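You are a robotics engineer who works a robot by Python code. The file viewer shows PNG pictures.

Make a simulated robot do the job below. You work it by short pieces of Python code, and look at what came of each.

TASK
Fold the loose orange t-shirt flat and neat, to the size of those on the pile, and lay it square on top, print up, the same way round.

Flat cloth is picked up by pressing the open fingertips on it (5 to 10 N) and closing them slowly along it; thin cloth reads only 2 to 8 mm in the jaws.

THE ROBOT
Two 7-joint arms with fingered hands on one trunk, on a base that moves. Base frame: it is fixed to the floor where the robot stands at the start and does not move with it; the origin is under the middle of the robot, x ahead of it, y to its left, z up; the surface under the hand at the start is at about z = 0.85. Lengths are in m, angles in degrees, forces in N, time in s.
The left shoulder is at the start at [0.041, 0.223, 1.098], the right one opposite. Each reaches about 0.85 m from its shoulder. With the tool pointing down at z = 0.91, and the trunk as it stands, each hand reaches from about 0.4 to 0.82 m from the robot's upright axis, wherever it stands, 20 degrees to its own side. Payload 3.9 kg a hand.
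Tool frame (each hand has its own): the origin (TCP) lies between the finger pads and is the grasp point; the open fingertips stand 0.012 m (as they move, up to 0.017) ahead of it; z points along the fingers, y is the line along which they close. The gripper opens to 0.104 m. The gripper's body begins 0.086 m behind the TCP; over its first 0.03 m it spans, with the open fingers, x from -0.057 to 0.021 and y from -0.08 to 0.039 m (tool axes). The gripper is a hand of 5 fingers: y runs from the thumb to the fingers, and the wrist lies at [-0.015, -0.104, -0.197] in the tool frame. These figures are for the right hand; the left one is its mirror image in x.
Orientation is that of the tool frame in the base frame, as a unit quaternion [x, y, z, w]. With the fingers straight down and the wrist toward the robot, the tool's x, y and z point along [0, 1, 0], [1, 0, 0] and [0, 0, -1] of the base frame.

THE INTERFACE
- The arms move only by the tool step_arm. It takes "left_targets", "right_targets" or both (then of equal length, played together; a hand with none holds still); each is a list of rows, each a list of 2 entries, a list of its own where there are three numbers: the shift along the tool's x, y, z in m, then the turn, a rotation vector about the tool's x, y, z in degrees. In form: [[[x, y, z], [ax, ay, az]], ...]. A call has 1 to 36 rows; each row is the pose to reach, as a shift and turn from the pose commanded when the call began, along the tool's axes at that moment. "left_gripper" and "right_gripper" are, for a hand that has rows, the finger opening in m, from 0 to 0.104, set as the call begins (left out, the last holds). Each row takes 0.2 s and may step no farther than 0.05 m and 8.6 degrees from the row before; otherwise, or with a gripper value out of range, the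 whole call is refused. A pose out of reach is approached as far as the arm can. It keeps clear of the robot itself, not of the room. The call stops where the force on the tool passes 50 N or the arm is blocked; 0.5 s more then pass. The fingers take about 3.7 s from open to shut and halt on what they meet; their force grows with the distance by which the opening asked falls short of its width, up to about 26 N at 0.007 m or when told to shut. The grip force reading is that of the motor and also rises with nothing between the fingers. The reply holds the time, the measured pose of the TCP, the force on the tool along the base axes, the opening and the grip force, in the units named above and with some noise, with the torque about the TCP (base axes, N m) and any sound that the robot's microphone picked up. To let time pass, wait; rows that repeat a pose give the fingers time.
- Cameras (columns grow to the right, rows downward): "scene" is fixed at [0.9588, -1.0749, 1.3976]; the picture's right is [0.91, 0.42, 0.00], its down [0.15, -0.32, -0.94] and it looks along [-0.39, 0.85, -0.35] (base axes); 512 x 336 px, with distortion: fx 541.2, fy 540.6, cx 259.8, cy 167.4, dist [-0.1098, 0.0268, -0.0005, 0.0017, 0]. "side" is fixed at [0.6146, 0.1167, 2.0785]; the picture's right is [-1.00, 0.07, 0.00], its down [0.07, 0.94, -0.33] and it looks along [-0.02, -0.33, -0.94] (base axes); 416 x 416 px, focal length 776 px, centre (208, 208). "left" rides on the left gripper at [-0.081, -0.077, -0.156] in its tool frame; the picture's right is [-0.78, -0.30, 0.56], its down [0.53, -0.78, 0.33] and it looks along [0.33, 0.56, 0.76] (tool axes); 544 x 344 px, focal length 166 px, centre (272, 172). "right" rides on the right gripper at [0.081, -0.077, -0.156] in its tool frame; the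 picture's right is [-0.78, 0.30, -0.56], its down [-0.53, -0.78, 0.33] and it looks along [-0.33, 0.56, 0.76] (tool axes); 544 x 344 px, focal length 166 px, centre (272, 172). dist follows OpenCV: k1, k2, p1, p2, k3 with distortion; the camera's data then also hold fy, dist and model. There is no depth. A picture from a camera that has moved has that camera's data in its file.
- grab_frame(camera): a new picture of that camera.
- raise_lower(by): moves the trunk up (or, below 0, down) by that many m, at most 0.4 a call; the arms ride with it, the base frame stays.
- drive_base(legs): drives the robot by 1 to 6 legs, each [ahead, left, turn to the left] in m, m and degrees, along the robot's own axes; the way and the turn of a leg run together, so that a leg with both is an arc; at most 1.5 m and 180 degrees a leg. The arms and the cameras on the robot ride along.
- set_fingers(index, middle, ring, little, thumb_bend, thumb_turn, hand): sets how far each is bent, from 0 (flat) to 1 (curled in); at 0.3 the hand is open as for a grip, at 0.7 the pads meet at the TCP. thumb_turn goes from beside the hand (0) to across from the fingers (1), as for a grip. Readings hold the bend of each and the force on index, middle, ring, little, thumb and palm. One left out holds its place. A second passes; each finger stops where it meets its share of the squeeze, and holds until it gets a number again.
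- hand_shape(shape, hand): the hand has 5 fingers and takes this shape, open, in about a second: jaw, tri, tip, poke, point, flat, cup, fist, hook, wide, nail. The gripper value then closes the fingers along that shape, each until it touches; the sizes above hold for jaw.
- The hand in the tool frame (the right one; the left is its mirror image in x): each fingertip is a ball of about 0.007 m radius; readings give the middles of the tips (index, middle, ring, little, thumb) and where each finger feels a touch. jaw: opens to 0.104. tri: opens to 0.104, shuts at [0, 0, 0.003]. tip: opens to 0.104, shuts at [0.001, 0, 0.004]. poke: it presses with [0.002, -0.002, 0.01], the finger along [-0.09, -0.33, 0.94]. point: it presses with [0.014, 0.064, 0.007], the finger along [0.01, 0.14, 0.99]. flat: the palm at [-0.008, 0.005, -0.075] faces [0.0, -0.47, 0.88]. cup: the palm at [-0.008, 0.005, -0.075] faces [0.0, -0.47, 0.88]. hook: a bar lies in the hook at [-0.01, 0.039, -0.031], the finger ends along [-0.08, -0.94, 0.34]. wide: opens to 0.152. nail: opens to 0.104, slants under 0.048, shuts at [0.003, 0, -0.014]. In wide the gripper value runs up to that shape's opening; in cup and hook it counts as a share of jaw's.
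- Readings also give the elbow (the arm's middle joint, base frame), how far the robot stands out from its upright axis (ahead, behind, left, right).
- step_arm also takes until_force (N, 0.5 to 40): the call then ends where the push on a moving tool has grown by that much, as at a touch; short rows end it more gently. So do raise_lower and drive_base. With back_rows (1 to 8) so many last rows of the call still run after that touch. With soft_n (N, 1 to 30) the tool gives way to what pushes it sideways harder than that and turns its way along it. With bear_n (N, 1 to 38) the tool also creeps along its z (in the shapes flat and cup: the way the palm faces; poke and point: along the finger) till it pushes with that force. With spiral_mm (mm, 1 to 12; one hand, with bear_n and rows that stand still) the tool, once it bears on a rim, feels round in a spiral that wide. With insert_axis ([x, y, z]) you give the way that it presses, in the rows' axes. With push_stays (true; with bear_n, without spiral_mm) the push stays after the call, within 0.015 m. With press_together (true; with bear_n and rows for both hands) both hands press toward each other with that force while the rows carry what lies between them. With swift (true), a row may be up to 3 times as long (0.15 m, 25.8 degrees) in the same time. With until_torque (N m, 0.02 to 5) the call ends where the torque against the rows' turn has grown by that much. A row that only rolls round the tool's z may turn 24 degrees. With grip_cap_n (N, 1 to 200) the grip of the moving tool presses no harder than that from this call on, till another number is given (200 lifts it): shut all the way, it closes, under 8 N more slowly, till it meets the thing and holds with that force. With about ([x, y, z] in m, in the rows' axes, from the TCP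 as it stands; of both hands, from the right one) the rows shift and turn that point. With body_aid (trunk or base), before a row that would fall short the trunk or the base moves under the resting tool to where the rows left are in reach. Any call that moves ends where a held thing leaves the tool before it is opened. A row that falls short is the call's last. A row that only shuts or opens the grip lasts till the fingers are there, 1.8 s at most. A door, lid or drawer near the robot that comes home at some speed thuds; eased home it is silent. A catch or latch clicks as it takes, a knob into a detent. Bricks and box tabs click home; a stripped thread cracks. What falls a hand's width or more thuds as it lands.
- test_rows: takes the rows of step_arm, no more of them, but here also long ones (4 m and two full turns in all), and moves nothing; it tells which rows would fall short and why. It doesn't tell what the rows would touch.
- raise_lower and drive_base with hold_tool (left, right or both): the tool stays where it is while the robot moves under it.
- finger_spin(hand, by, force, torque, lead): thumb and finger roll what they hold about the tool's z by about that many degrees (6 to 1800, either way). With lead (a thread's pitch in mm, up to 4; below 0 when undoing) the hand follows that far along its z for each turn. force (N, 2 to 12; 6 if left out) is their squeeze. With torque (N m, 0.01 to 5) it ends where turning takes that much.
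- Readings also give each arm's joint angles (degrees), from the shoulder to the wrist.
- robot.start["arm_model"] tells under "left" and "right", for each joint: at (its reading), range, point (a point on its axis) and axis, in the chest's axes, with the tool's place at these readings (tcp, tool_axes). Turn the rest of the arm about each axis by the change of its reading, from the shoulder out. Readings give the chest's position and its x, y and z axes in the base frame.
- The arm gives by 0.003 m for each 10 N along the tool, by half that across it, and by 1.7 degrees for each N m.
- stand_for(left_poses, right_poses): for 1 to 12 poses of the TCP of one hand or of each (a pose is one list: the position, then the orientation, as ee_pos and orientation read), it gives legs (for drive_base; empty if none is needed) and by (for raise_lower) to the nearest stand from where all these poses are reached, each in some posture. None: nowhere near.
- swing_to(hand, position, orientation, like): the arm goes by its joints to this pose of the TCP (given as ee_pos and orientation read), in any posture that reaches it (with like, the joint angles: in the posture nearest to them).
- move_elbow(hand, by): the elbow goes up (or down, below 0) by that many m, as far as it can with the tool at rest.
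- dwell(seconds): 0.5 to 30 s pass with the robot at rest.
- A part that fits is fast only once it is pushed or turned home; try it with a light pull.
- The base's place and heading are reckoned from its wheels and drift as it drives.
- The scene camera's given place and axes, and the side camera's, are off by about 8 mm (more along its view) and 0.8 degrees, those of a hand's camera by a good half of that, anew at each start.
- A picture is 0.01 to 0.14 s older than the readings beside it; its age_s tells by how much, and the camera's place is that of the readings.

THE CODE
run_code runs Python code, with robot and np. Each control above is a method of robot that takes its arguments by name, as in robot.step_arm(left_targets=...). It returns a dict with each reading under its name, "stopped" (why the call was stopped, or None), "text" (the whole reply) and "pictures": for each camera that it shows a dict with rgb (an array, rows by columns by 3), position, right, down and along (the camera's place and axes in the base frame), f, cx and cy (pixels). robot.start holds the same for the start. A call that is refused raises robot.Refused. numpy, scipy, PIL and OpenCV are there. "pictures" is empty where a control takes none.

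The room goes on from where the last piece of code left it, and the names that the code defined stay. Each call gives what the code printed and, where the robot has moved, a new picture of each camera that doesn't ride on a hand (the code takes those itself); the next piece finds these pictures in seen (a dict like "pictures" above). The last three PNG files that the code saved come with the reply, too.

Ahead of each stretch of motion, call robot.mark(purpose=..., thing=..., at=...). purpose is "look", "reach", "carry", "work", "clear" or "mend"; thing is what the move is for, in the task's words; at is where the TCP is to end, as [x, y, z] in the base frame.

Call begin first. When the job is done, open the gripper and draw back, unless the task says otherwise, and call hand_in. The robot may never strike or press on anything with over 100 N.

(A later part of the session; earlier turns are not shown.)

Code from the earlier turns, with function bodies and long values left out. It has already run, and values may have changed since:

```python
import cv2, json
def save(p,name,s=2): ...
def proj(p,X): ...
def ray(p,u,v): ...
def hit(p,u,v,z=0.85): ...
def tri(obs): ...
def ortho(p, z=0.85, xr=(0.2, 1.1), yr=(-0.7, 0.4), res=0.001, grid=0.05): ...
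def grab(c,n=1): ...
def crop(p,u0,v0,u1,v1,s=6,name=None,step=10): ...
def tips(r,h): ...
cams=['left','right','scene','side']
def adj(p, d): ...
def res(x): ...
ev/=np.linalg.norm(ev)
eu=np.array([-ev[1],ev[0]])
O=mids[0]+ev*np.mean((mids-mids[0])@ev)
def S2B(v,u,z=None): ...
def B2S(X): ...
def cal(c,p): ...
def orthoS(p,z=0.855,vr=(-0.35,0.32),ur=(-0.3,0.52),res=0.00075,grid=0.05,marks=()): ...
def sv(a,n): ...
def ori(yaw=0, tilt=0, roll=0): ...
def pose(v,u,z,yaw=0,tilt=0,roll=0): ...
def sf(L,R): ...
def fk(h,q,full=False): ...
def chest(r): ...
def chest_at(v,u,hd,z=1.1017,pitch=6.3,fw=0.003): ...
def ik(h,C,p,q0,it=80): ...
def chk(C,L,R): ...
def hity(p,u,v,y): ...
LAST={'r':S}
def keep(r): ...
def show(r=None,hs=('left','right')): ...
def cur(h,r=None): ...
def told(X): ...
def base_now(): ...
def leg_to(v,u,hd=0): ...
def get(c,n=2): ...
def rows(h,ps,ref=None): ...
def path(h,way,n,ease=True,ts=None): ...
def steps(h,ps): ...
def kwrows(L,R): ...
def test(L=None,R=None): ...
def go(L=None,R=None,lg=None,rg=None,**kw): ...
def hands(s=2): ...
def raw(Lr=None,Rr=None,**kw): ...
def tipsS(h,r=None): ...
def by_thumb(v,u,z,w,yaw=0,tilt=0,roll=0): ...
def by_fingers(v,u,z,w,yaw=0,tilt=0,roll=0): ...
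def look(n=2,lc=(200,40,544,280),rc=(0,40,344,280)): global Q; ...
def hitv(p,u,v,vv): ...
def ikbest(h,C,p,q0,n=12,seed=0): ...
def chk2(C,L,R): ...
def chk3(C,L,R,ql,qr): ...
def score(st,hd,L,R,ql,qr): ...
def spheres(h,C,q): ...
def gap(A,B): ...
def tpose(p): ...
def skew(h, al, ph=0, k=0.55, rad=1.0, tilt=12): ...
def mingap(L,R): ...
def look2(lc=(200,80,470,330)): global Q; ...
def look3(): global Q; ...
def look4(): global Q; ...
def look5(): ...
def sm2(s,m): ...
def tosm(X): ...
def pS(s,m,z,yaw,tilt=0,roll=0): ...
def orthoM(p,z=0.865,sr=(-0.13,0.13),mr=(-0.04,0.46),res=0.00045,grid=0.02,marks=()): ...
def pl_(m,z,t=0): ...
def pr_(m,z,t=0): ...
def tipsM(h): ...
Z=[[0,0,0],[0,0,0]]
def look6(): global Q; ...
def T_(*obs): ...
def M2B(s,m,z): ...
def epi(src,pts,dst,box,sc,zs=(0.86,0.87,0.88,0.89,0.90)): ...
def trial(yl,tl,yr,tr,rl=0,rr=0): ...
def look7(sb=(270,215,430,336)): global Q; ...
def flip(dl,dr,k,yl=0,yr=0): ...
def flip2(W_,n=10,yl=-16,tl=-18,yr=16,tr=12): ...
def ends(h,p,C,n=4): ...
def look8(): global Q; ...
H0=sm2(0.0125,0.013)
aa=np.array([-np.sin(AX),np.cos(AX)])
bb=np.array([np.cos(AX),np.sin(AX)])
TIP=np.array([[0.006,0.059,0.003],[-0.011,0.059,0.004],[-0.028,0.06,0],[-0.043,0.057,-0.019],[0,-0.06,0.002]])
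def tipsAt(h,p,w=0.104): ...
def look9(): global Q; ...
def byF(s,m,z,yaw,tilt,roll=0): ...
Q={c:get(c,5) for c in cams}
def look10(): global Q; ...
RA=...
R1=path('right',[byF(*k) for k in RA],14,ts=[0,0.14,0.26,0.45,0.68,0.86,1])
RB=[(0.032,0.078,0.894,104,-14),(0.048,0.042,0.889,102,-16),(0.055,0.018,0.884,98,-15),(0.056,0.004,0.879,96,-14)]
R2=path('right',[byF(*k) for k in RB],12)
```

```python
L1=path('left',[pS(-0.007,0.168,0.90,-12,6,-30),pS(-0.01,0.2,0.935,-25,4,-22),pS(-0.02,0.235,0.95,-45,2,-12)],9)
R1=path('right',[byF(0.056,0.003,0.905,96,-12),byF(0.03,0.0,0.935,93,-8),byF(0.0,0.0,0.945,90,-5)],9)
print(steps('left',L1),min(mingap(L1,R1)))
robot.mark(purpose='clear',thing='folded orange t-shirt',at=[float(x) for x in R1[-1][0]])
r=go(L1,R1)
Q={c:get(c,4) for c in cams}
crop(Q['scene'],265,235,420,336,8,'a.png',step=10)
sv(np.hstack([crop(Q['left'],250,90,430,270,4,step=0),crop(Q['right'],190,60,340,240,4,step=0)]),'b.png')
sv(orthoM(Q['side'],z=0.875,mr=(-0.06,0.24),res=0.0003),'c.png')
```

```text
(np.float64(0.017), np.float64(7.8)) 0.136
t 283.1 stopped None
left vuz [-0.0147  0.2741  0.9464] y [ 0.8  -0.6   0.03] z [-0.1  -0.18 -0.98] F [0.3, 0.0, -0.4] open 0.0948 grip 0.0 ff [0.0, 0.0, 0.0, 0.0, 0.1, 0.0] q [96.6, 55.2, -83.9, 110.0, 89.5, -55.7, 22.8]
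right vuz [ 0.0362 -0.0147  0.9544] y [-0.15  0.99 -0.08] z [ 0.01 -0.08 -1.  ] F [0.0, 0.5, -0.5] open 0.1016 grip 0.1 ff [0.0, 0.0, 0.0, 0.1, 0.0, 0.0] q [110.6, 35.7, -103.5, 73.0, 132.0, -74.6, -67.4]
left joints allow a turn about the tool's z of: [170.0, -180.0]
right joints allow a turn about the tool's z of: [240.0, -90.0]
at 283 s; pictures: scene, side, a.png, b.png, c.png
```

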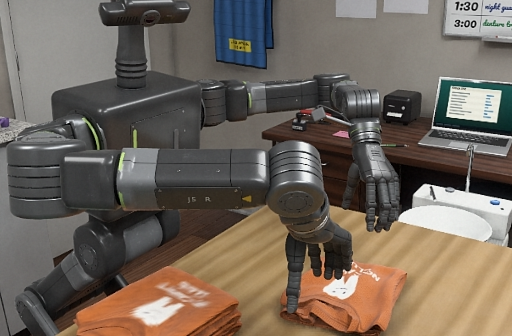

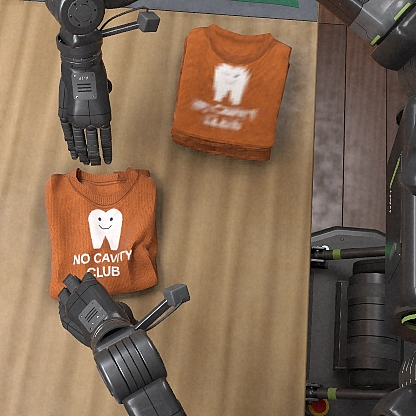

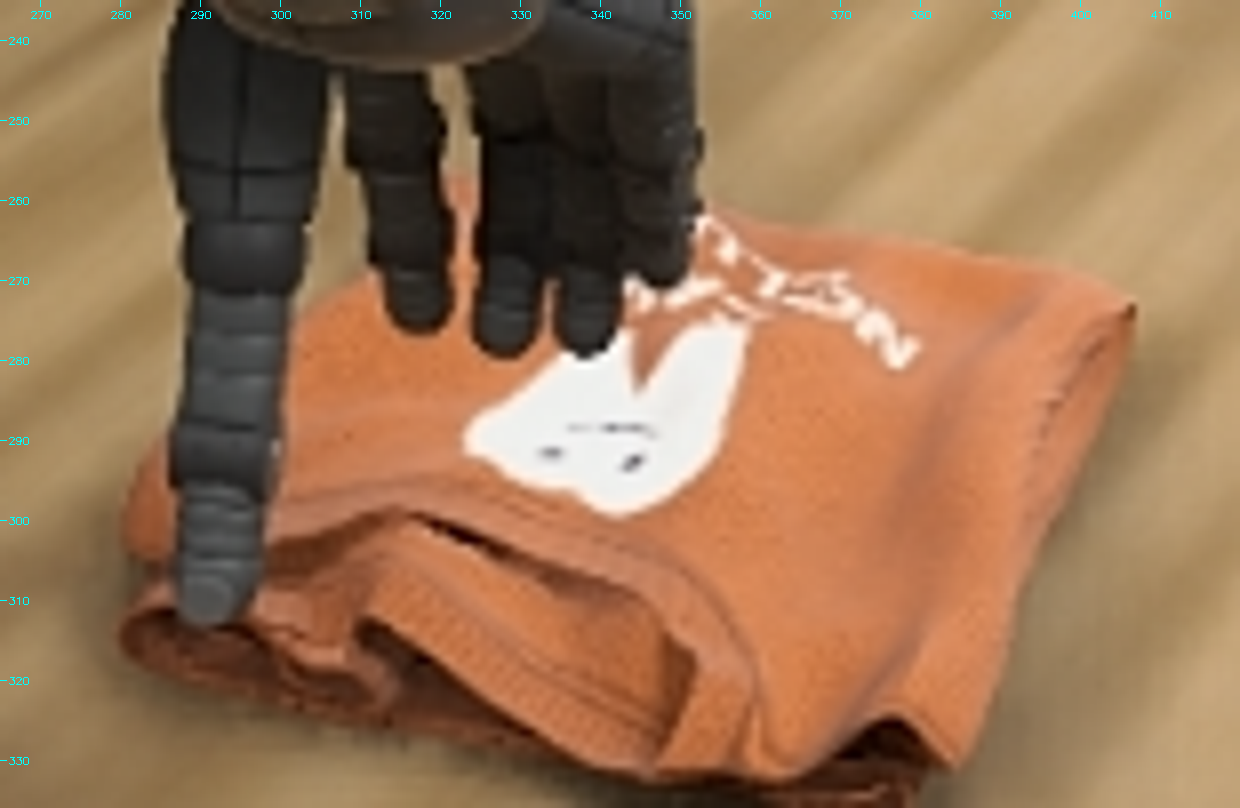

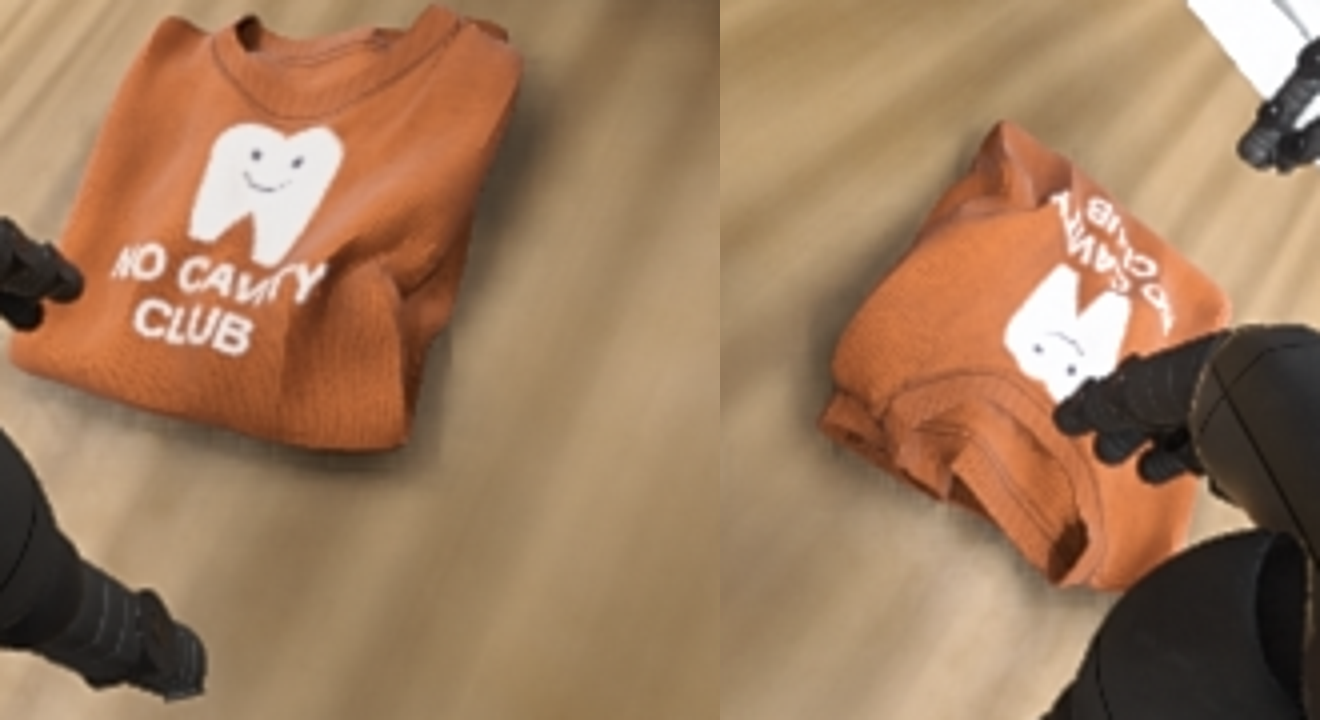

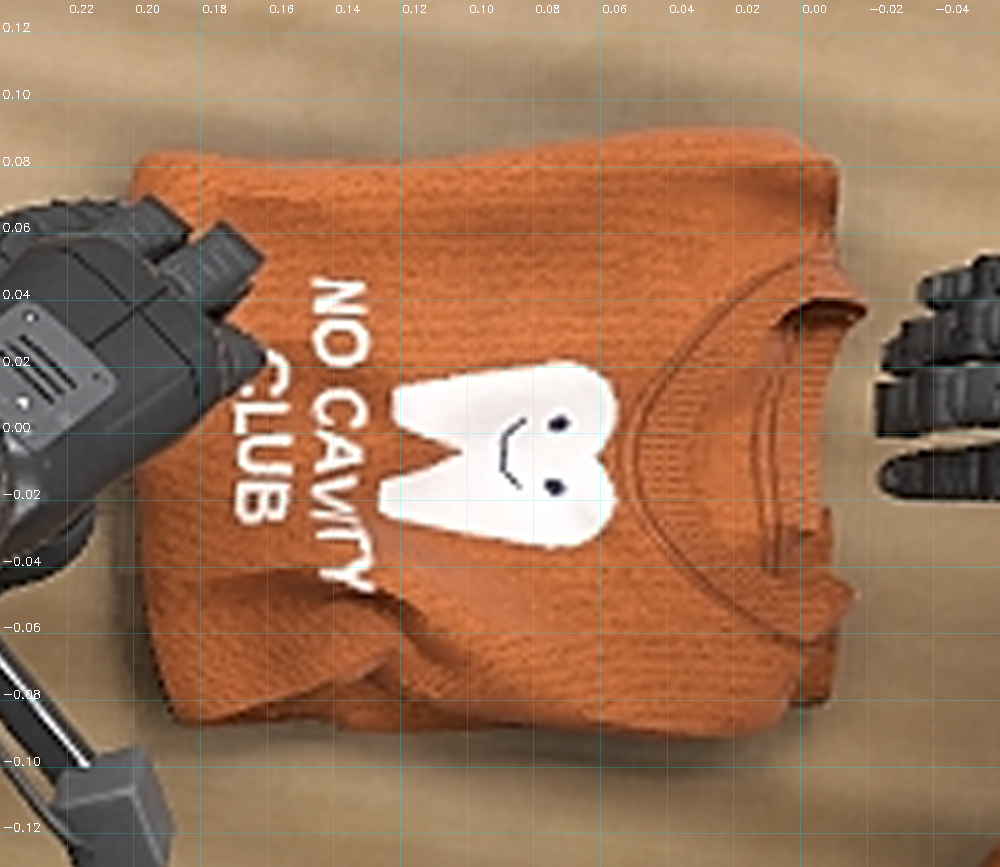

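```python
def gray(q): return cv2.cvtColor(q['rgb'],cv2.COLOR_RGB2GRAY).astype(np.float32)
def patch(q,s,m,z,h=0.012,n=17):
    g=np.linspace(-h,h,n);S_,M_=np.meshgrid(s+g,m+g,indexing='ij');VU=H0+S_.reshape(-1,1)*bb+M_.reshape(-1,1)*aa
    XY=O+VU[:,:1]*ev+VU[:,1:]*eu;uv=proj(q,np.c_[XY,np.full(len(XY),z)]).reshape(n,n,2).astype(np.float32)
    a=cv2.remap(gray(q),uv[...,0]-0.5,uv[...,1]-0.5,cv2.INTER_LINEAR);a=a-a.mean();return a/(np.linalg.norm(a)+1e-6)
def height(s,m,pair=('side','left'),zs=np.arange(0.855,0.92,0.001),h=0.012):
    sc=[(patch(Q[pair[0]],s,m,z,h)*patch(Q[pair[1]],s,m,z,h)).sum() for z in zs];i=int(np.argmax(sc));return round(float(zs[i]),3),round(float(sc[i]),2)
for s,m in [(0.035,0.14),(0.005,0.145),(-0.02,0.14),(-0.04,0.14),(-0.02,0.165),(0,0.115),(-0.005,0.085),(0.015,0.065),(-0.03,0.065),(-0.005,0.052),(-0.045,0.025),(0.04,0.02)]:
    print(s,m,height(s,m),height(s,m,('left','right')),height(s,m,('left','scene')))
crop(Q['left'],320,120,400,215,12,'a.png',step=5);print(tosm(Q['left']['position']))
```

```text
0.035 0.14 (0.881, 0.64) (0.898, 0.58) (0.919, 0.78)
0.005 0.145 (0.878, 0.83) (0.878, 0.54) (0.869, 0.31)
-0.02 0.14 (0.879, 0.64) (0.859, 0.67) (0.86, 0.59)
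-0.04 0.14 (0.888, 0.82) (0.887, 0.86) (0.871, 0.61)
-0.02 0.165 (0.881, 0.94) (0.879, 0.87) (0.864, 0.54)
0 0.115 (0.879, 0.96) (0.878, 0.75) (0.879, 0.69)
-0.005 0.085 (0.873, 0.8) (0.871, 0.51) (0.871, 0.45)
0.015 0.065 (0.879, 0.83) (0.886, 0.78) (0.879, 0.46)
-0.03 0.065 (0.875, 0.97) (0.873, 0.97) (0.874, 0.95)
-0.005 0.052 (0.873, 0.96) (0.871, 0.88) (0.872, 0.92)
-0.045 0.025 (0.882, 0.78) (0.879, 0.81) (0.873, 0.84)
0.04 0.02 (0.867, 0.75) (0.875, 0.81) (0.876, 0.88)
[-0.1095  0.2583  1.108 ]
at 283 s; pictures: a.png
```

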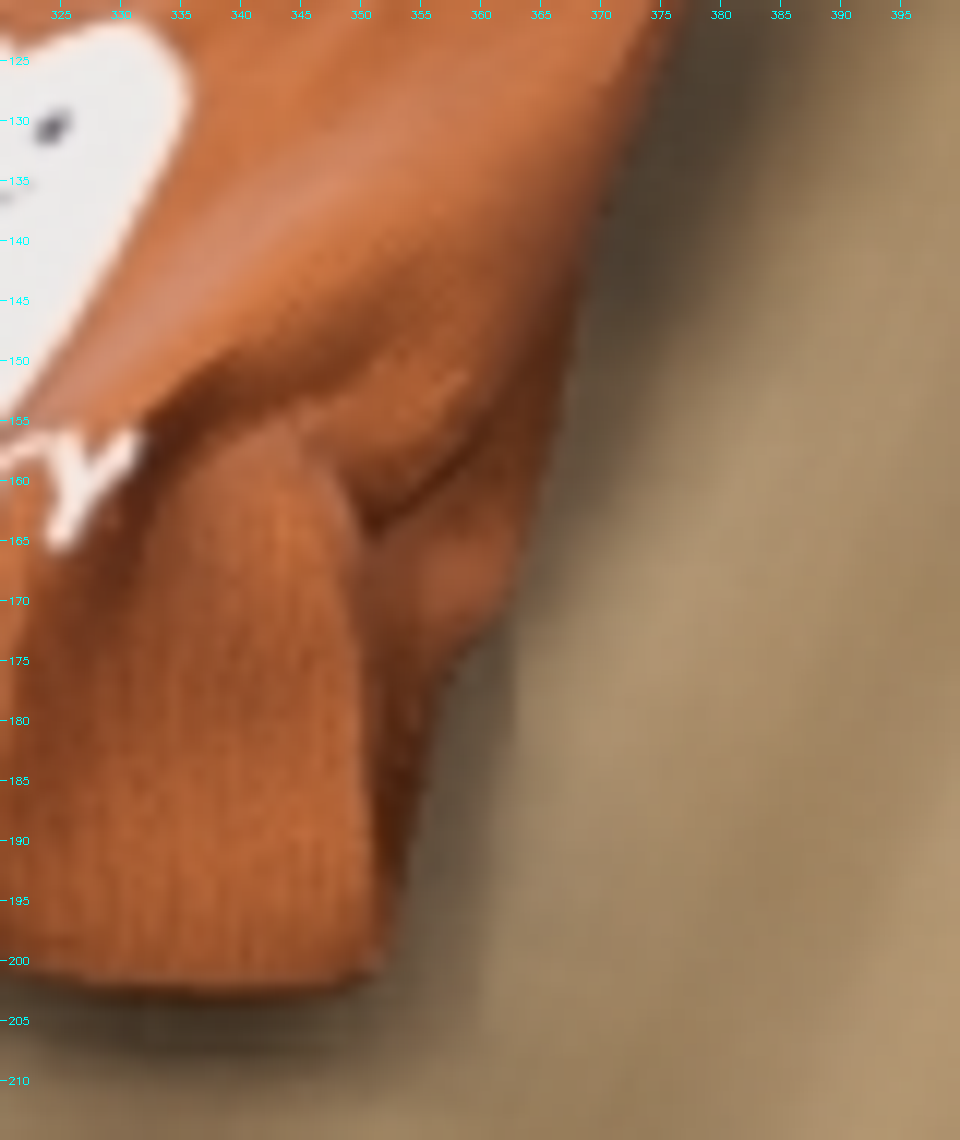

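```python
TIPL=TIP*[-1,1,1]
def byFL(s,m,z,yaw,tilt,roll=0,w=0.096):
    R=pS(0,0,0,yaw,tilt,roll)[1];t=TIPL[1]-[0,(0.104-w)/2,0];return (M2B(s,m,z)-R@t,R)
L1=path('left',[byFL(-0.035,0.16,0.925,-48,-6,-4),byFL(-0.054,0.147,0.902,-50,-10)],9)
R1=path('right',[byF(0.003,0.045,0.91,90,-4),byF(0.003,0.055,0.868,90,-4)],9)
SK=[(-0.060,0.152,0.885),(-0.066,0.158,0.872),(-0.073,0.165,0.8675),(-0.082,0.174,0.867)]
L2=[byFL(*k,-50,-10) for k in SK]
print(steps('left',L1),mingap(L1+L2,R1+[R1[-1]]*4),robot.test_rows(**kwrows(L1+L2,R1+[R1[-1]]*4))['text'][:30])
print(tipsAt('left',L2[0],0.096));print(tipsAt('left',L2[-1],0.096))
```

```text
(np.float64(0.014), np.float64(2.6)) [0.169, 0.151, 0.131, 0.114, 0.101, 0.092, 0.085, 0.081, 0.079, 0.083, 0.09, 0.099, 0.112] every row is in reach
left fin
[[-0.0729  0.1409  0.886 ]
 [-0.06    0.152   0.885 ]
 [-0.0459  0.1616  0.8888]
 [-0.0342  0.171   0.908 ]
 [-0.1385  0.2284  0.9062]]
[[-0.0949  0.1629  0.868 ]
 [-0.082   0.174   0.867 ]
 [-0.0679  0.1836  0.8708]
 [-0.0562  0.193   0.89  ]
 [-0.1605  0.2504  0.8882]]
at 283 s; pictures: scene, side
```

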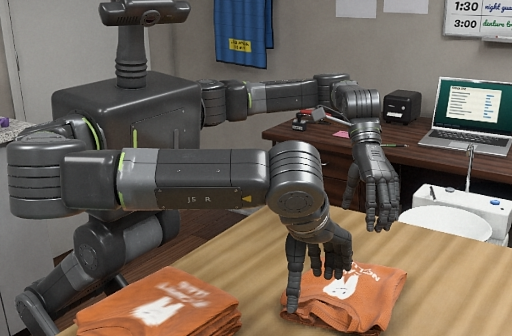

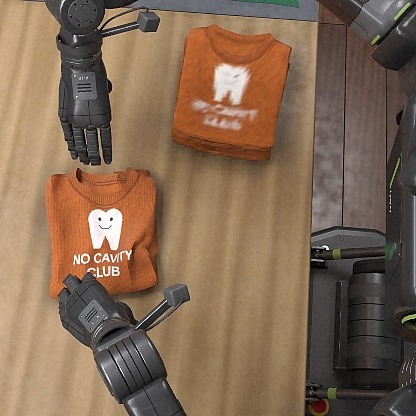

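```python
L1=path('left',[byFL(-0.033,0.16,0.925,-48,-6,-4),byFL(-0.05,0.147,0.903,-50,-10)],9)
robot.mark(purpose='reach',thing='folded orange t-shirt',at=[float(x) for x in R1[-1][0]])
r=go(L1,R1)
r=raw(None,[Z]*5,bear_n=8,push_stays=True);print(tipsM('right'))
SK=[(-0.056,0.152,0.884),(-0.061,0.157,0.872),(-0.068,0.165,0.8675),(-0.078,0.176,0.867)]
L2=path('left',[byFL(*k,-50,-10) for k in SK],10)
robot.mark(purpose='work',thing='pleat in the orange t-shirt',at=[float(x) for x in L2[-1][0]])
r=go(L=L2);print(tipsM('left'))
def look11():
    global Q
    Q={c:get(c,3) for c in cams}
    crop(Q['scene'],265,225,420,336,7,'a.png',step=10)
    sv(np.hstack([crop(Q['left'],230,80,430,280,3,step=0),crop(Q['right'],190,70,390,270,3,step=0)]),'b.png')
    sv(orthoM(Q['side'],z=0.875,mr=(-0.06,0.24),res=0.0003),'c.png')
look11()
```

```text
t 285.5 stopped None
left vuz [-0.0786  0.2096  0.9172] y [ 0.74 -0.65 -0.17] z [-0.13  0.11 -0.99] F [0.1, 0.4, -0.1] open 0.0948 grip 0.1 ff [0.0, 0.0, 0.0, 0.1, 0.1, 0.1] q [101.0, 40.6, -89.4, 118.7, 78.0, -69.8, 39.8]
right vuz [0.0314 0.0393 0.8761] y [-0.15  0.99 -0.07] z [ 0.01 -0.07 -1.  ] F [0.0, 0.6, 0.4] open 0.1016 grip 0.1 ff [0.0, 0.0, 0.0, 0.0, 0.1, 0.0] q [103.4, 30.6, -105.4, 75.0, 129.0, -63.9, -65.3]
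left joints allow a turn about the tool's z of: [190.0, -160.0]
right joints allow a turn about the tool's z of: [50.0, -110.0]
t 286.8 stopped None
left vuz [-0.0784  0.2095  0.9173] y [ 0.74 -0.65 -0.17] z [-0.13  0.11 -0.99] F [0.1, 0.3, -0.1] open 0.0948 grip 0.1 ff [0.0, 0.0, 0.1, 0.1, 0.0, 0.0] q [101.0, 40.6, -89.4, 118.6, 78.1, -69.7, 39.6]
right vuz [0.032  0.039  0.8701] y [-0.14  0.99 -0.06] z [ 0.01 -0.06 -1.  ] F [-0.1, 0.1, 6.4] open 0.1016 grip 0.0 ff [0.0, 0.1, 0.0, 0.1, 0.0, 0.1] q [102.2, 31.0, -104.9, 74.8, 128.9, -63.1, -65.8]
[[-0.0135  0.0543  0.8638]
 [ 0.0033  0.0544  0.8636]
 [ 0.0196  0.0547  0.866 ]
 [ 0.036   0.0519  0.8845]
 [-0.0083 -0.0655  0.8722]]
t 289.1 stopped None
left vuz [-0.111   0.2355  0.8809] y [ 0.74 -0.65 -0.17] z [-0.13  0.12 -0.98] F [0.6, -0.7, 0.6] open 0.0952 grip 0.1 ff [0.0, 0.1, 0.0, 0.0, 0.1, 0.0] q [98.0, 46.5, -92.9, 127.0, 71.7, -67.6, 42.9]
right vuz [0.0321 0.0403 0.8703] y [-0.14  0.99 -0.06] z [ 0.01 -0.06 -1.  ] F [-0.3, 1.5, 7.1] open 0.1008 grip 0.1 ff [0.0, 0.0, 0.0, 0.0, 0.0, 0.0] q [102.1, 30.9, -104.7, 74.6, 129.1, -63.1, -65.9]
left joints allow a turn about the tool's z of: [200.0, -160.0]
[[-0.0901  0.1649  0.8668]
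 [-0.0771  0.1754  0.8669]
 [-0.0632  0.1854  0.8707]
 [-0.0508  0.1942  0.8888]
 [-0.1573  0.2539  0.889 ]]
at 289 s; pictures: scene, side, a.png, b.png, c.png
```

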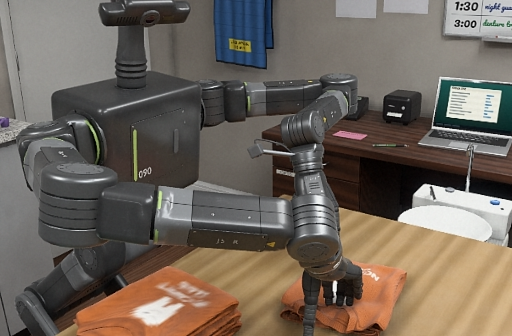

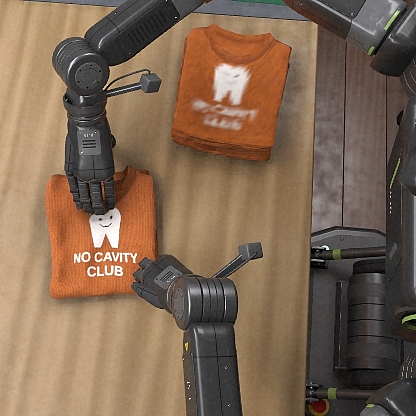

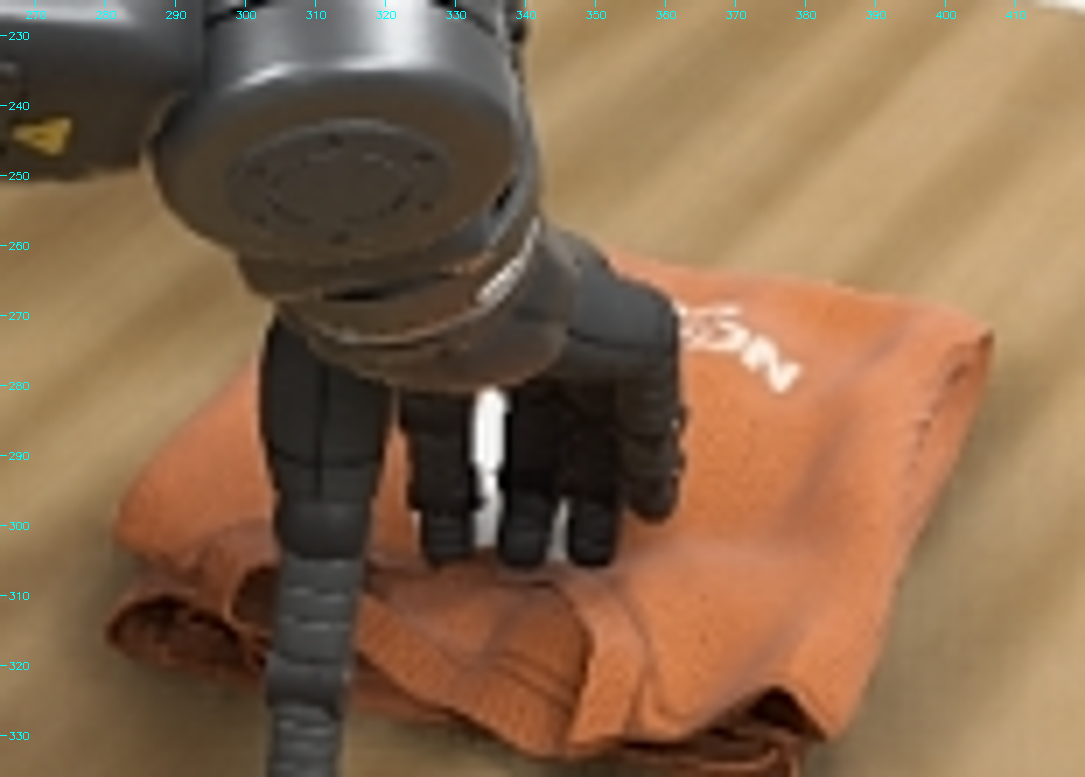

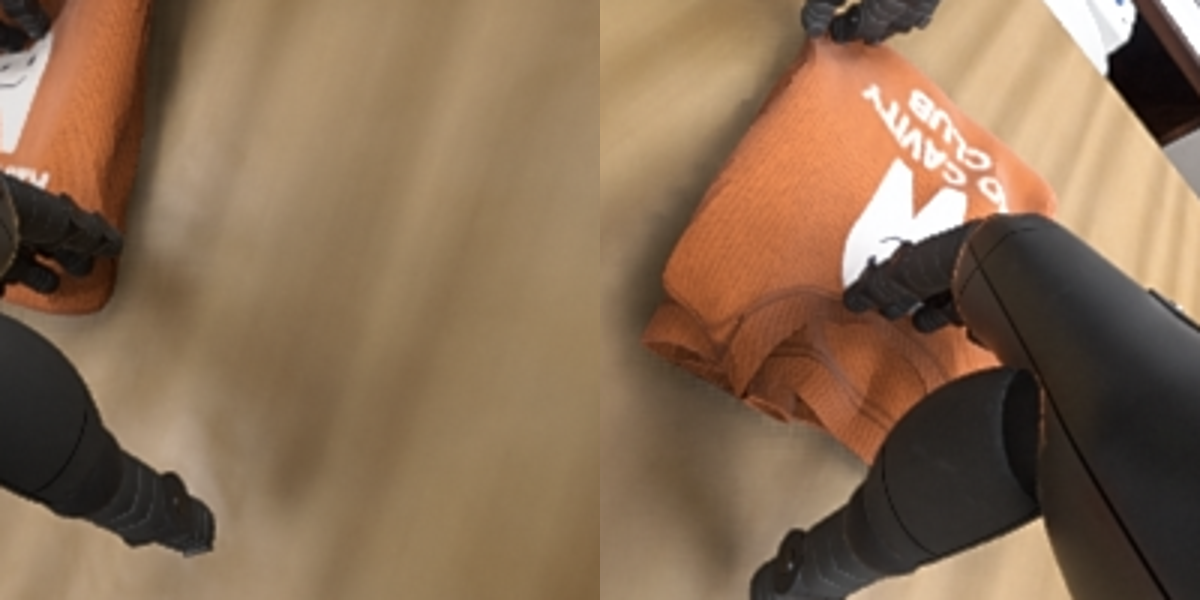

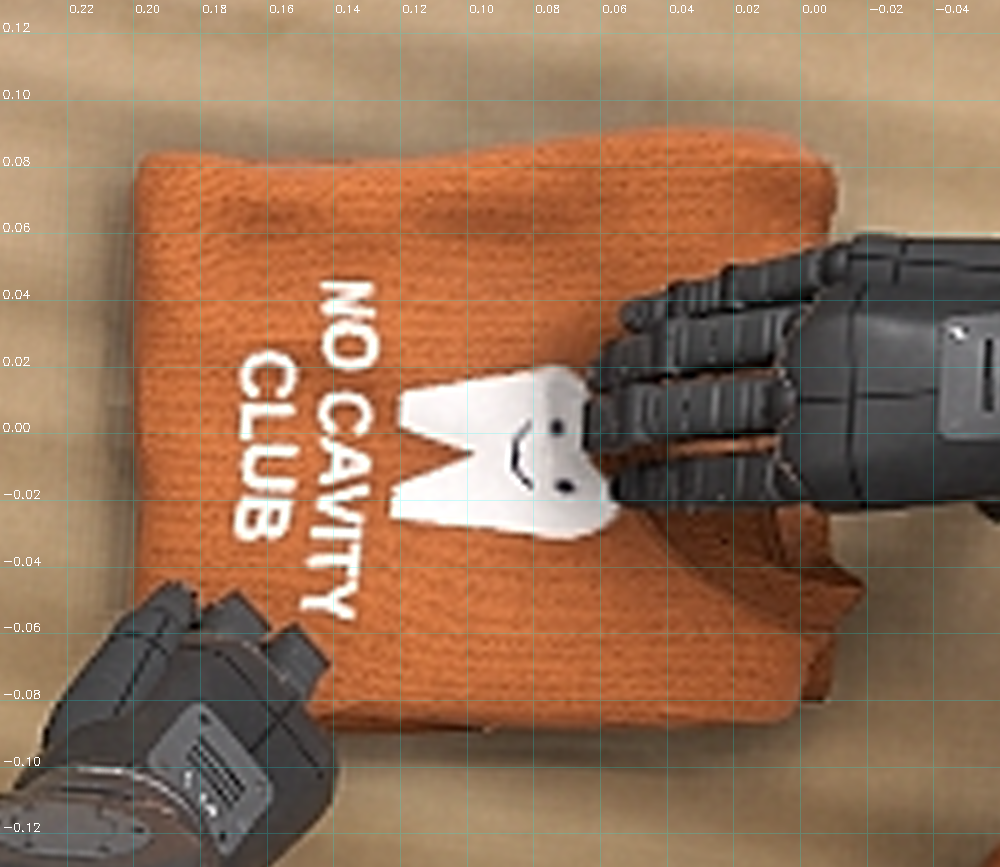

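```python
AP=np.radians(-5.0);ap=np.array([-np.sin(AP),np.cos(AP)]);bp=np.array([np.cos(AP),np.sin(AP)]);HP=np.array([-0.158,-0.025])-0.2*ap
def pP(s,m,z,yaw,tilt=0,roll=0):
    v,u=HP+s*bp+m*ap;return pose(v,u,z,yaw+np.degrees(AP),tilt,roll)
SL,SR,RL,RR=0.054,-0.052,-3,-2
KL=[pS(SL,0.05,0.868,-90,0,RL),pS(SL,0.08,0.868,-90,0,RL),pS(SL,0.15,0.96,-90,0,RL),pS(SL,0.18,1.07,-90,0,RL),pP(SL,0.19,1.07,-90,0,RL),pP(SL,0.14,1.01,-90,0,RL),pP(SL,0.08,0.925,-90,0,RL),pP(SL,0.04,0.925,-90,0,RL),pP(SL,0.04,1.0,-90,0,RL)]
KR=[pS(SR,0.05,0.868,90,0,RR),pS(SR,0.08,0.868,90,0,RR),pS(SR,0.15,0.96,90,0,RR),pS(SR,0.18,1.07,90,0,RR),pP(SR,0.19,1.07,90,0,RR),pP(SR,0.14,1.01,90,0,RR),pP(SR,0.08,0.925,90,0,RR),pP(SR,0.04,0.925,90,0,RR),pP(SR,0.04,1.0,90,0,RR)]
print(np.round(B2S(chest(LAST['r'])[0]),3))
for st in [(-0.506,0.141,0),(-0.53,0.05,0),(-0.56,0.0,0),(-0.56,0.05,0),(-0.53,-0.03,0),(-0.58,-0.04,0),(-0.6,0.0,0)]:
    C=chest_at(*st);ql=[94,15,-72,58,106,-78,-43];qr=[102,31,-105,75,129,-63,-66];out=[]
    for a,b in zip(KL,KR):
        ol=ik('left',C,a,ql,50);orr=ik('right',C,b,qr,50);ql=ol[0];qr=orr[0]
        out.append((int(ol[3]) if ol[1]<0.002 else -1,int(orr[3]) if orr[1]<0.002 else -1,round(float(gap(spheres('left',C,ql)[0],spheres('right',C,qr)[0])),3)))
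    print(st,out)
print(robot.test_rows(**kwrows(KL,KR))['text'][:900])
```

```text
[-0.503  0.14   1.102]
(-0.506, 0.141, 0) [(31, 50, 0.026), (36, 51, 0.026), (35, 43, 0.026), (26, 35, 0.026), (21, 15, 0.026), (14, 11, 0.026), (4, 12, 0.026), (-1, 16, 0.061), (-1, 19, 0.068)]
(-0.53, 0.05, 0) [(39, 42, 0.026), (38, 37, 0.026), (29, 26, 0.026), (19, 18, 0.026), (35, 18, 0.026), (29, 12, 0.026), (20, 8, 0.026), (13, 10, 0.026), (12, 14, 0.026)]
(-0.56, 0.0, 0) [(31, 30, 0.026), (33, 25, 0.026), (23, 13, 0.026), (11, -1, 0.024), (32, 26, 0.026), (35, 18, 0.026), (27, 13, 0.026), (20, 13, 0.026), (19, 16, 0.026)]
(-0.56, 0.05, 0) [(28, 38, 0.026), (34, 34, 0.026), (26, 23, 0.026), (15, 13, 0.026), (32, 24, 0.026), (27, 17, 0.026), (18, 14, 0.026), (11, 16, 0.026), (10, 19, 0.026)]
(-0.53, -0.03, 0) [(36, 29, 0.026), (35, 24, 0.026), (25, 11, 0.026), (14, -1, 0.025), (35, 22, 0.026), (41, 13, 0.026), (34, 6, 0.026), (27, 6, 0.026), (26, 9, 0.026)]
(-0.58, -0.04, 0) [(-1, 20, 0.023), (5, 14, 0.025), (-1, -1, -0.004), (-1, -1, -0.004), (-1, 32, 0.039), (-1, 23, 0.087), (-1, 17, 0.146), (-1, 16, 0.171), (-1, 19, 0.139)]
(-0.6, 0.0, 0) [(-1, 23, 0.005), (-1, 18, 0.008), (-1, 0, 0.011), (-1, -1, -0.008), (-1, 34, 0.022), (-1, 26, 0.076), (-1, 21, 0.148), (-1, 21, 0.174), (-1, 24, 0.135)]
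left hand would fall short: row 8, 9 (row 8: joint 2 at its end (1 is at the shoulder); short by 0.011 m and 0.0 degrees; no clear posture reaches the last pose from here; it does with the base 0.071 m ahead and -0.071 to the left; with body_aid the robot looks for a place from which the rows are in reach)
left fingertips at the last pose, as now bent (base frame): [[0.523, -0.621, 0.996], [0.539, -0.626, 0.995], [0.555, -0.63, 0.998], [0.571, -0.632, 1.015], [0.557, -0.513, 0.997]]
right fingertips at the last pose, as now bent (base frame): [[0.448, -0.492, 0.993], [0.466, -0.488, 0.995], [0.482, -0.491, 0.999], [0.496, -0.498, 1.019], [0.427, -0.601, 0.998]]
at 289 s; pictures: scene, side
```

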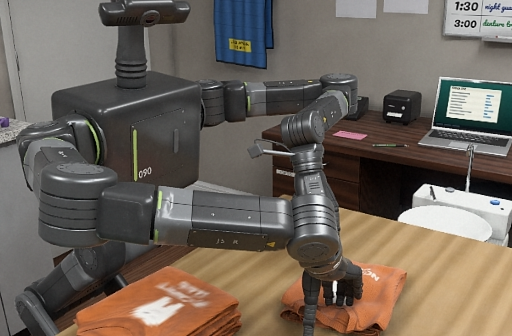

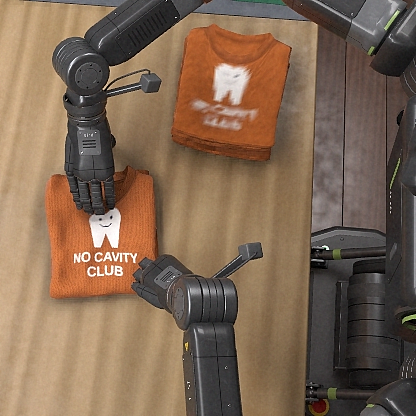

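```python
print([l for l in LAST['r']['text'].split('\n') if 'stands out' in l or 'trunk' in l]);print(B2S([0,0,0]))
for st in [(-0.575,0.02,0),(-0.575,0.02,-8),(-0.59,0.0,-5),(-0.6,0.02,-10),(-0.6,-0.02,0),(-0.58,0.04,-12)]:
    C=chest_at(*st);ql=[94,15,-72,58,106,-78,-43];qr=[102,31,-105,75,129,-63,-66];out=[]
    for a,b in zip(KL[4:],KR[4:]):
        ol=ik('left',C,a,ql,50);orr=ik('right',C,b,qr,50);ql=ol[0];qr=orr[0]
        out.append((int(ol[3]) if ol[1]<0.002 else -1,int(orr[3]) if orr[1]<0.002 else -1,round(float(gap(spheres('left',C,ql)[0],spheres('right',C,qr)[0])),3)))
    print(st,out,np.round(ql),np.round(qr))
sv(np.vstack([cv2.resize(Q['left']['rgb'],None,fx=2,fy=2),cv2.resize(Q['right']['rgb'],None,fx=2,fy=2)]),'a.png')
```

```text
['trunk travel left (down, up): [-0.218, 0.173]', 'stands out: [0.62, 0.41, 0.51, 0.45]']
[-0.74665186  0.28362117  0.        ]
(-0.575, 0.02, 0) [(32, 28, 0.026), (30, 20, 0.026), (22, 16, 0.026), (15, 17, 0.026), (14, 20, 0.026)] [100.  -9. -75.  59. 105. -72. -27.] [ 96.  71. -69. 123. 119. -74. -32.]
(-0.575, 0.02, -8) [(33, 34, 0.026), (39, 27, 0.026), (34, 23, 0.026), (27, 23, 0.026), (25, 26, 0.026)] [ 97.   3. -73.  70. 100. -73. -19.] [ 94.  58. -68. 117. 117. -76. -33.]
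(-0.59, 0.0, -5) [(31, 36, 0.026), (38, 28, 0.026), (32, 23, 0.026), (25, 23, 0.026), (23, 26, 0.026)] [ 98.   1. -72.  66. 102. -74. -24.] [ 95.  58. -69. 117. 115. -75. -30.]
(-0.6, 0.02, -10) [(32, 41, 0.026), (38, 34, 0.026), (35, 30, 0.026), (28, 31, 0.026), (26, 33, 0.026)] [ 97.   4. -72.  66. 100. -74. -23.] [ 94.  52. -68. 110. 116. -78. -36.]
(-0.6, -0.02, 0) [(29, 35, 0.026), (34, 27, 0.026), (27, 21, 0.026), (20, 21, 0.026), (19, 24, 0.026)] [ 98.  -4. -73.  60. 105. -75. -31.] [ 96.  62. -70. 120. 115. -73. -26.]
(-0.58, 0.04, -12) [(34, 38, 0.026), (40, 31, 0.026), (36, 28, 0.026), (29, 29, 0.026), (27, 32, 0.026)] [ 97.   5. -73.  70.  99. -72. -18.] [ 93.  54. -68. 112. 117. -79. -38.]
at 289 s; pictures: a.png
```

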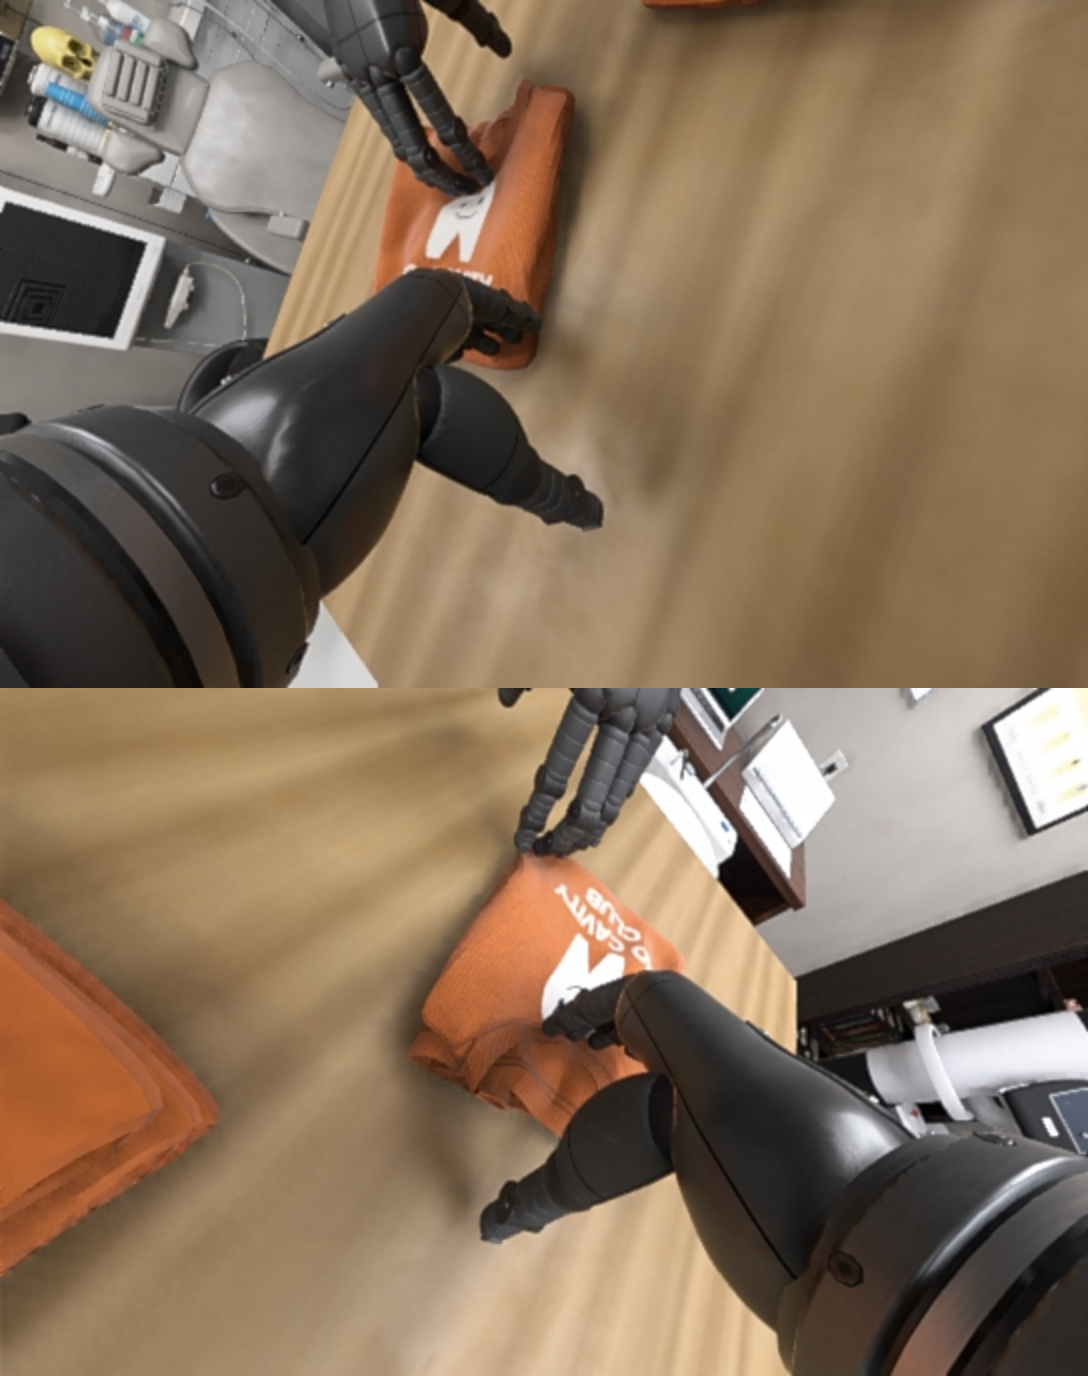

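```python
pl0=cur('left')
L1=path('left',[(pl0[0]+[0,0,0.022],pl0[1]),pS(-0.05,0.2,0.93,-62,-6,-1),pS(0.035,0.135,0.94,-80,-2,-2),pS(SL,0.065,0.925,-90,0,RL),pS(SL,0.051,0.902,-90,0,RL)],18,ts=[0,0.14,0.36,0.6,0.84,1])
pr0=cur('right')
R1=path('right',[(pr0[0]+[0,0,0.03],pr0[1]),pS(-0.04,0.015,0.925,90,-2,-1),pS(SR-0.003,0.04,0.92,90,0,RR),pS(SR,0.051,0.905,90,0,RR)],18,ts=[0,0.16,0.45,0.75,1])
print(steps('left',L1),steps('right',R1),mingap(L1,R1),robot.test_rows(**kwrows(L1,R1))['text'][:30])
```

```text
(np.float64(0.036), np.float64(5.3)) (np.float64(0.013), np.float64(0.5)) [0.113, 0.113, 0.113, 0.11, 0.098, 0.079, 0.063, 0.047, 0.034, 0.028, 0.025, 0.025, 0.029, 0.033, 0.032, 0.03, 0.028, 0.027] every row is in reach
left fin
at 289 s; pictures: scene, side
```

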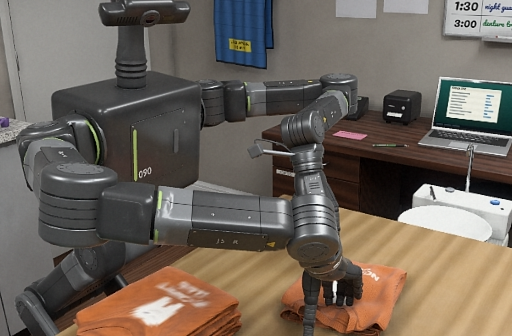

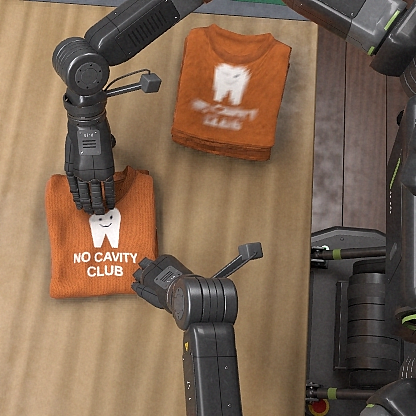

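```python
robot.mark(purpose='reach',thing='shoulders of the folded orange t-shirt',at=[float(x) for x in pS(SR,0.051,0.868,0)[0]])
r=go(path('left',[(pl0[0]+[0,0,0.026],pl0[1])],3),path('right',[(pr0[0]+[0,0,0.03],pr0[1])],3))
L1=path('left',[pS(-0.05,0.2,0.93,-62,-6,-1),pS(0.035,0.135,0.94,-80,-2,-2),pS(SL,0.065,0.925,-90,0,RL),pS(SL,0.051,0.902,-90,0,RL)],15,ts=[0,0.26,0.54,0.82,1])
R1=path('right',[pS(-0.04,0.012,0.922,90,-2,-1),pS(SR-0.003,0.038,0.92,90,0,RR),pS(SR,0.051,0.905,90,0,RR)],15,ts=[0,0.35,0.7,1])
print(steps('left',L1),mingap(L1,R1))
r=go(L1,R1,lg=0.048,rg=0.048);print(tipsM('left'));print(tipsM('right'))
look11()
mk=[t[:2] for h in('left','right') for t in tipsM(h)[[0,1,2,4]]]
sv(np.hstack([orthoM(Q[c],z=0.877,mr=(-0.04,0.22),res=0.0004,marks=mk) for c in('left','right')]),'b.png')
```

```text
t 290.7 stopped None
left vuz [-0.1114  0.2352  0.9064] y [ 0.74 -0.65 -0.18] z [-0.13  0.12 -0.98] F [0.2, 0.1, -0.1] open 0.0952 grip 0.1 ff [0.0, 0.0, 0.0, 0.1, 0.1, 0.0] q [100.7, 46.5, -90.4, 127.0, 76.2, -70.0, 42.2]
right vuz [0.0324 0.0393 0.8961] y [-0.14  0.99 -0.07] z [ 0.01 -0.07 -1.  ] F [-0.2, 0.7, -0.3] open 0.1032 grip 0.2 ff [0.0, 0.1, 0.1, 0.0, 0.1, 0.1] q [104.6, 30.9, -103.6, 75.0, 128.7, -65.9, -63.7]
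left joints allow a turn about the tool's z of: [200.0, -160.0]
right joints allow a turn about the tool's z of: [50.0, -100.0]
(np.float64(0.036), np.float64(5.4)) [0.105, 0.094, 0.082, 0.07, 0.058, 0.043, 0.033, 0.028, 0.025, 0.027, 0.031, 0.033, 0.03, 0.028, 0.027]
t 294.2 stopped None
left vuz [0.0857 0.1017 0.9023] y [ 0.14 -0.99  0.  ] z [-0.05 -0.01 -1.  ] F [0.2, 0.1, -0.1] open 0.0476 grip 0.1 ff [0.0, 0.0, 0.0, 0.0, 0.0, 0.1] q [91.8, 10.8, -79.9, 55.0, 107.0, -67.8, -41.3]
right vuz [-0.0204  0.0866  0.905 ] y [-0.14  0.99 -0.  ] z [ 0.03  0.   -1.  ] F [-0.1, 0.6, -0.2] open 0.0472 grip 0.1 ff [0.0, 0.0, 0.0, 0.1, 0.0, 0.0] q [107.0, 33.6, -104.3, 91.0, 127.0, -55.3, -54.5]
left joints allow a turn about the tool's z of: [20.0, -100.0]
right joints allow a turn about the tool's z of: [40.0, -90.0]
[[0.0482 0.0177 0.8979]
 [0.0646 0.019  0.8979]
 [0.0812 0.0183 0.9012]
 [0.0982 0.0168 0.9118]
 [0.0541 0.0817 0.8991]]
[[-0.0582  0.0811  0.901 ]
 [-0.0421  0.0808  0.9014]
 [-0.0263  0.0822  0.906 ]
 [-0.0111  0.0841  0.9183]
 [-0.0522  0.0187  0.9024]]
at 294 s; pictures: scene, side, a.png, c.png, b.png
```

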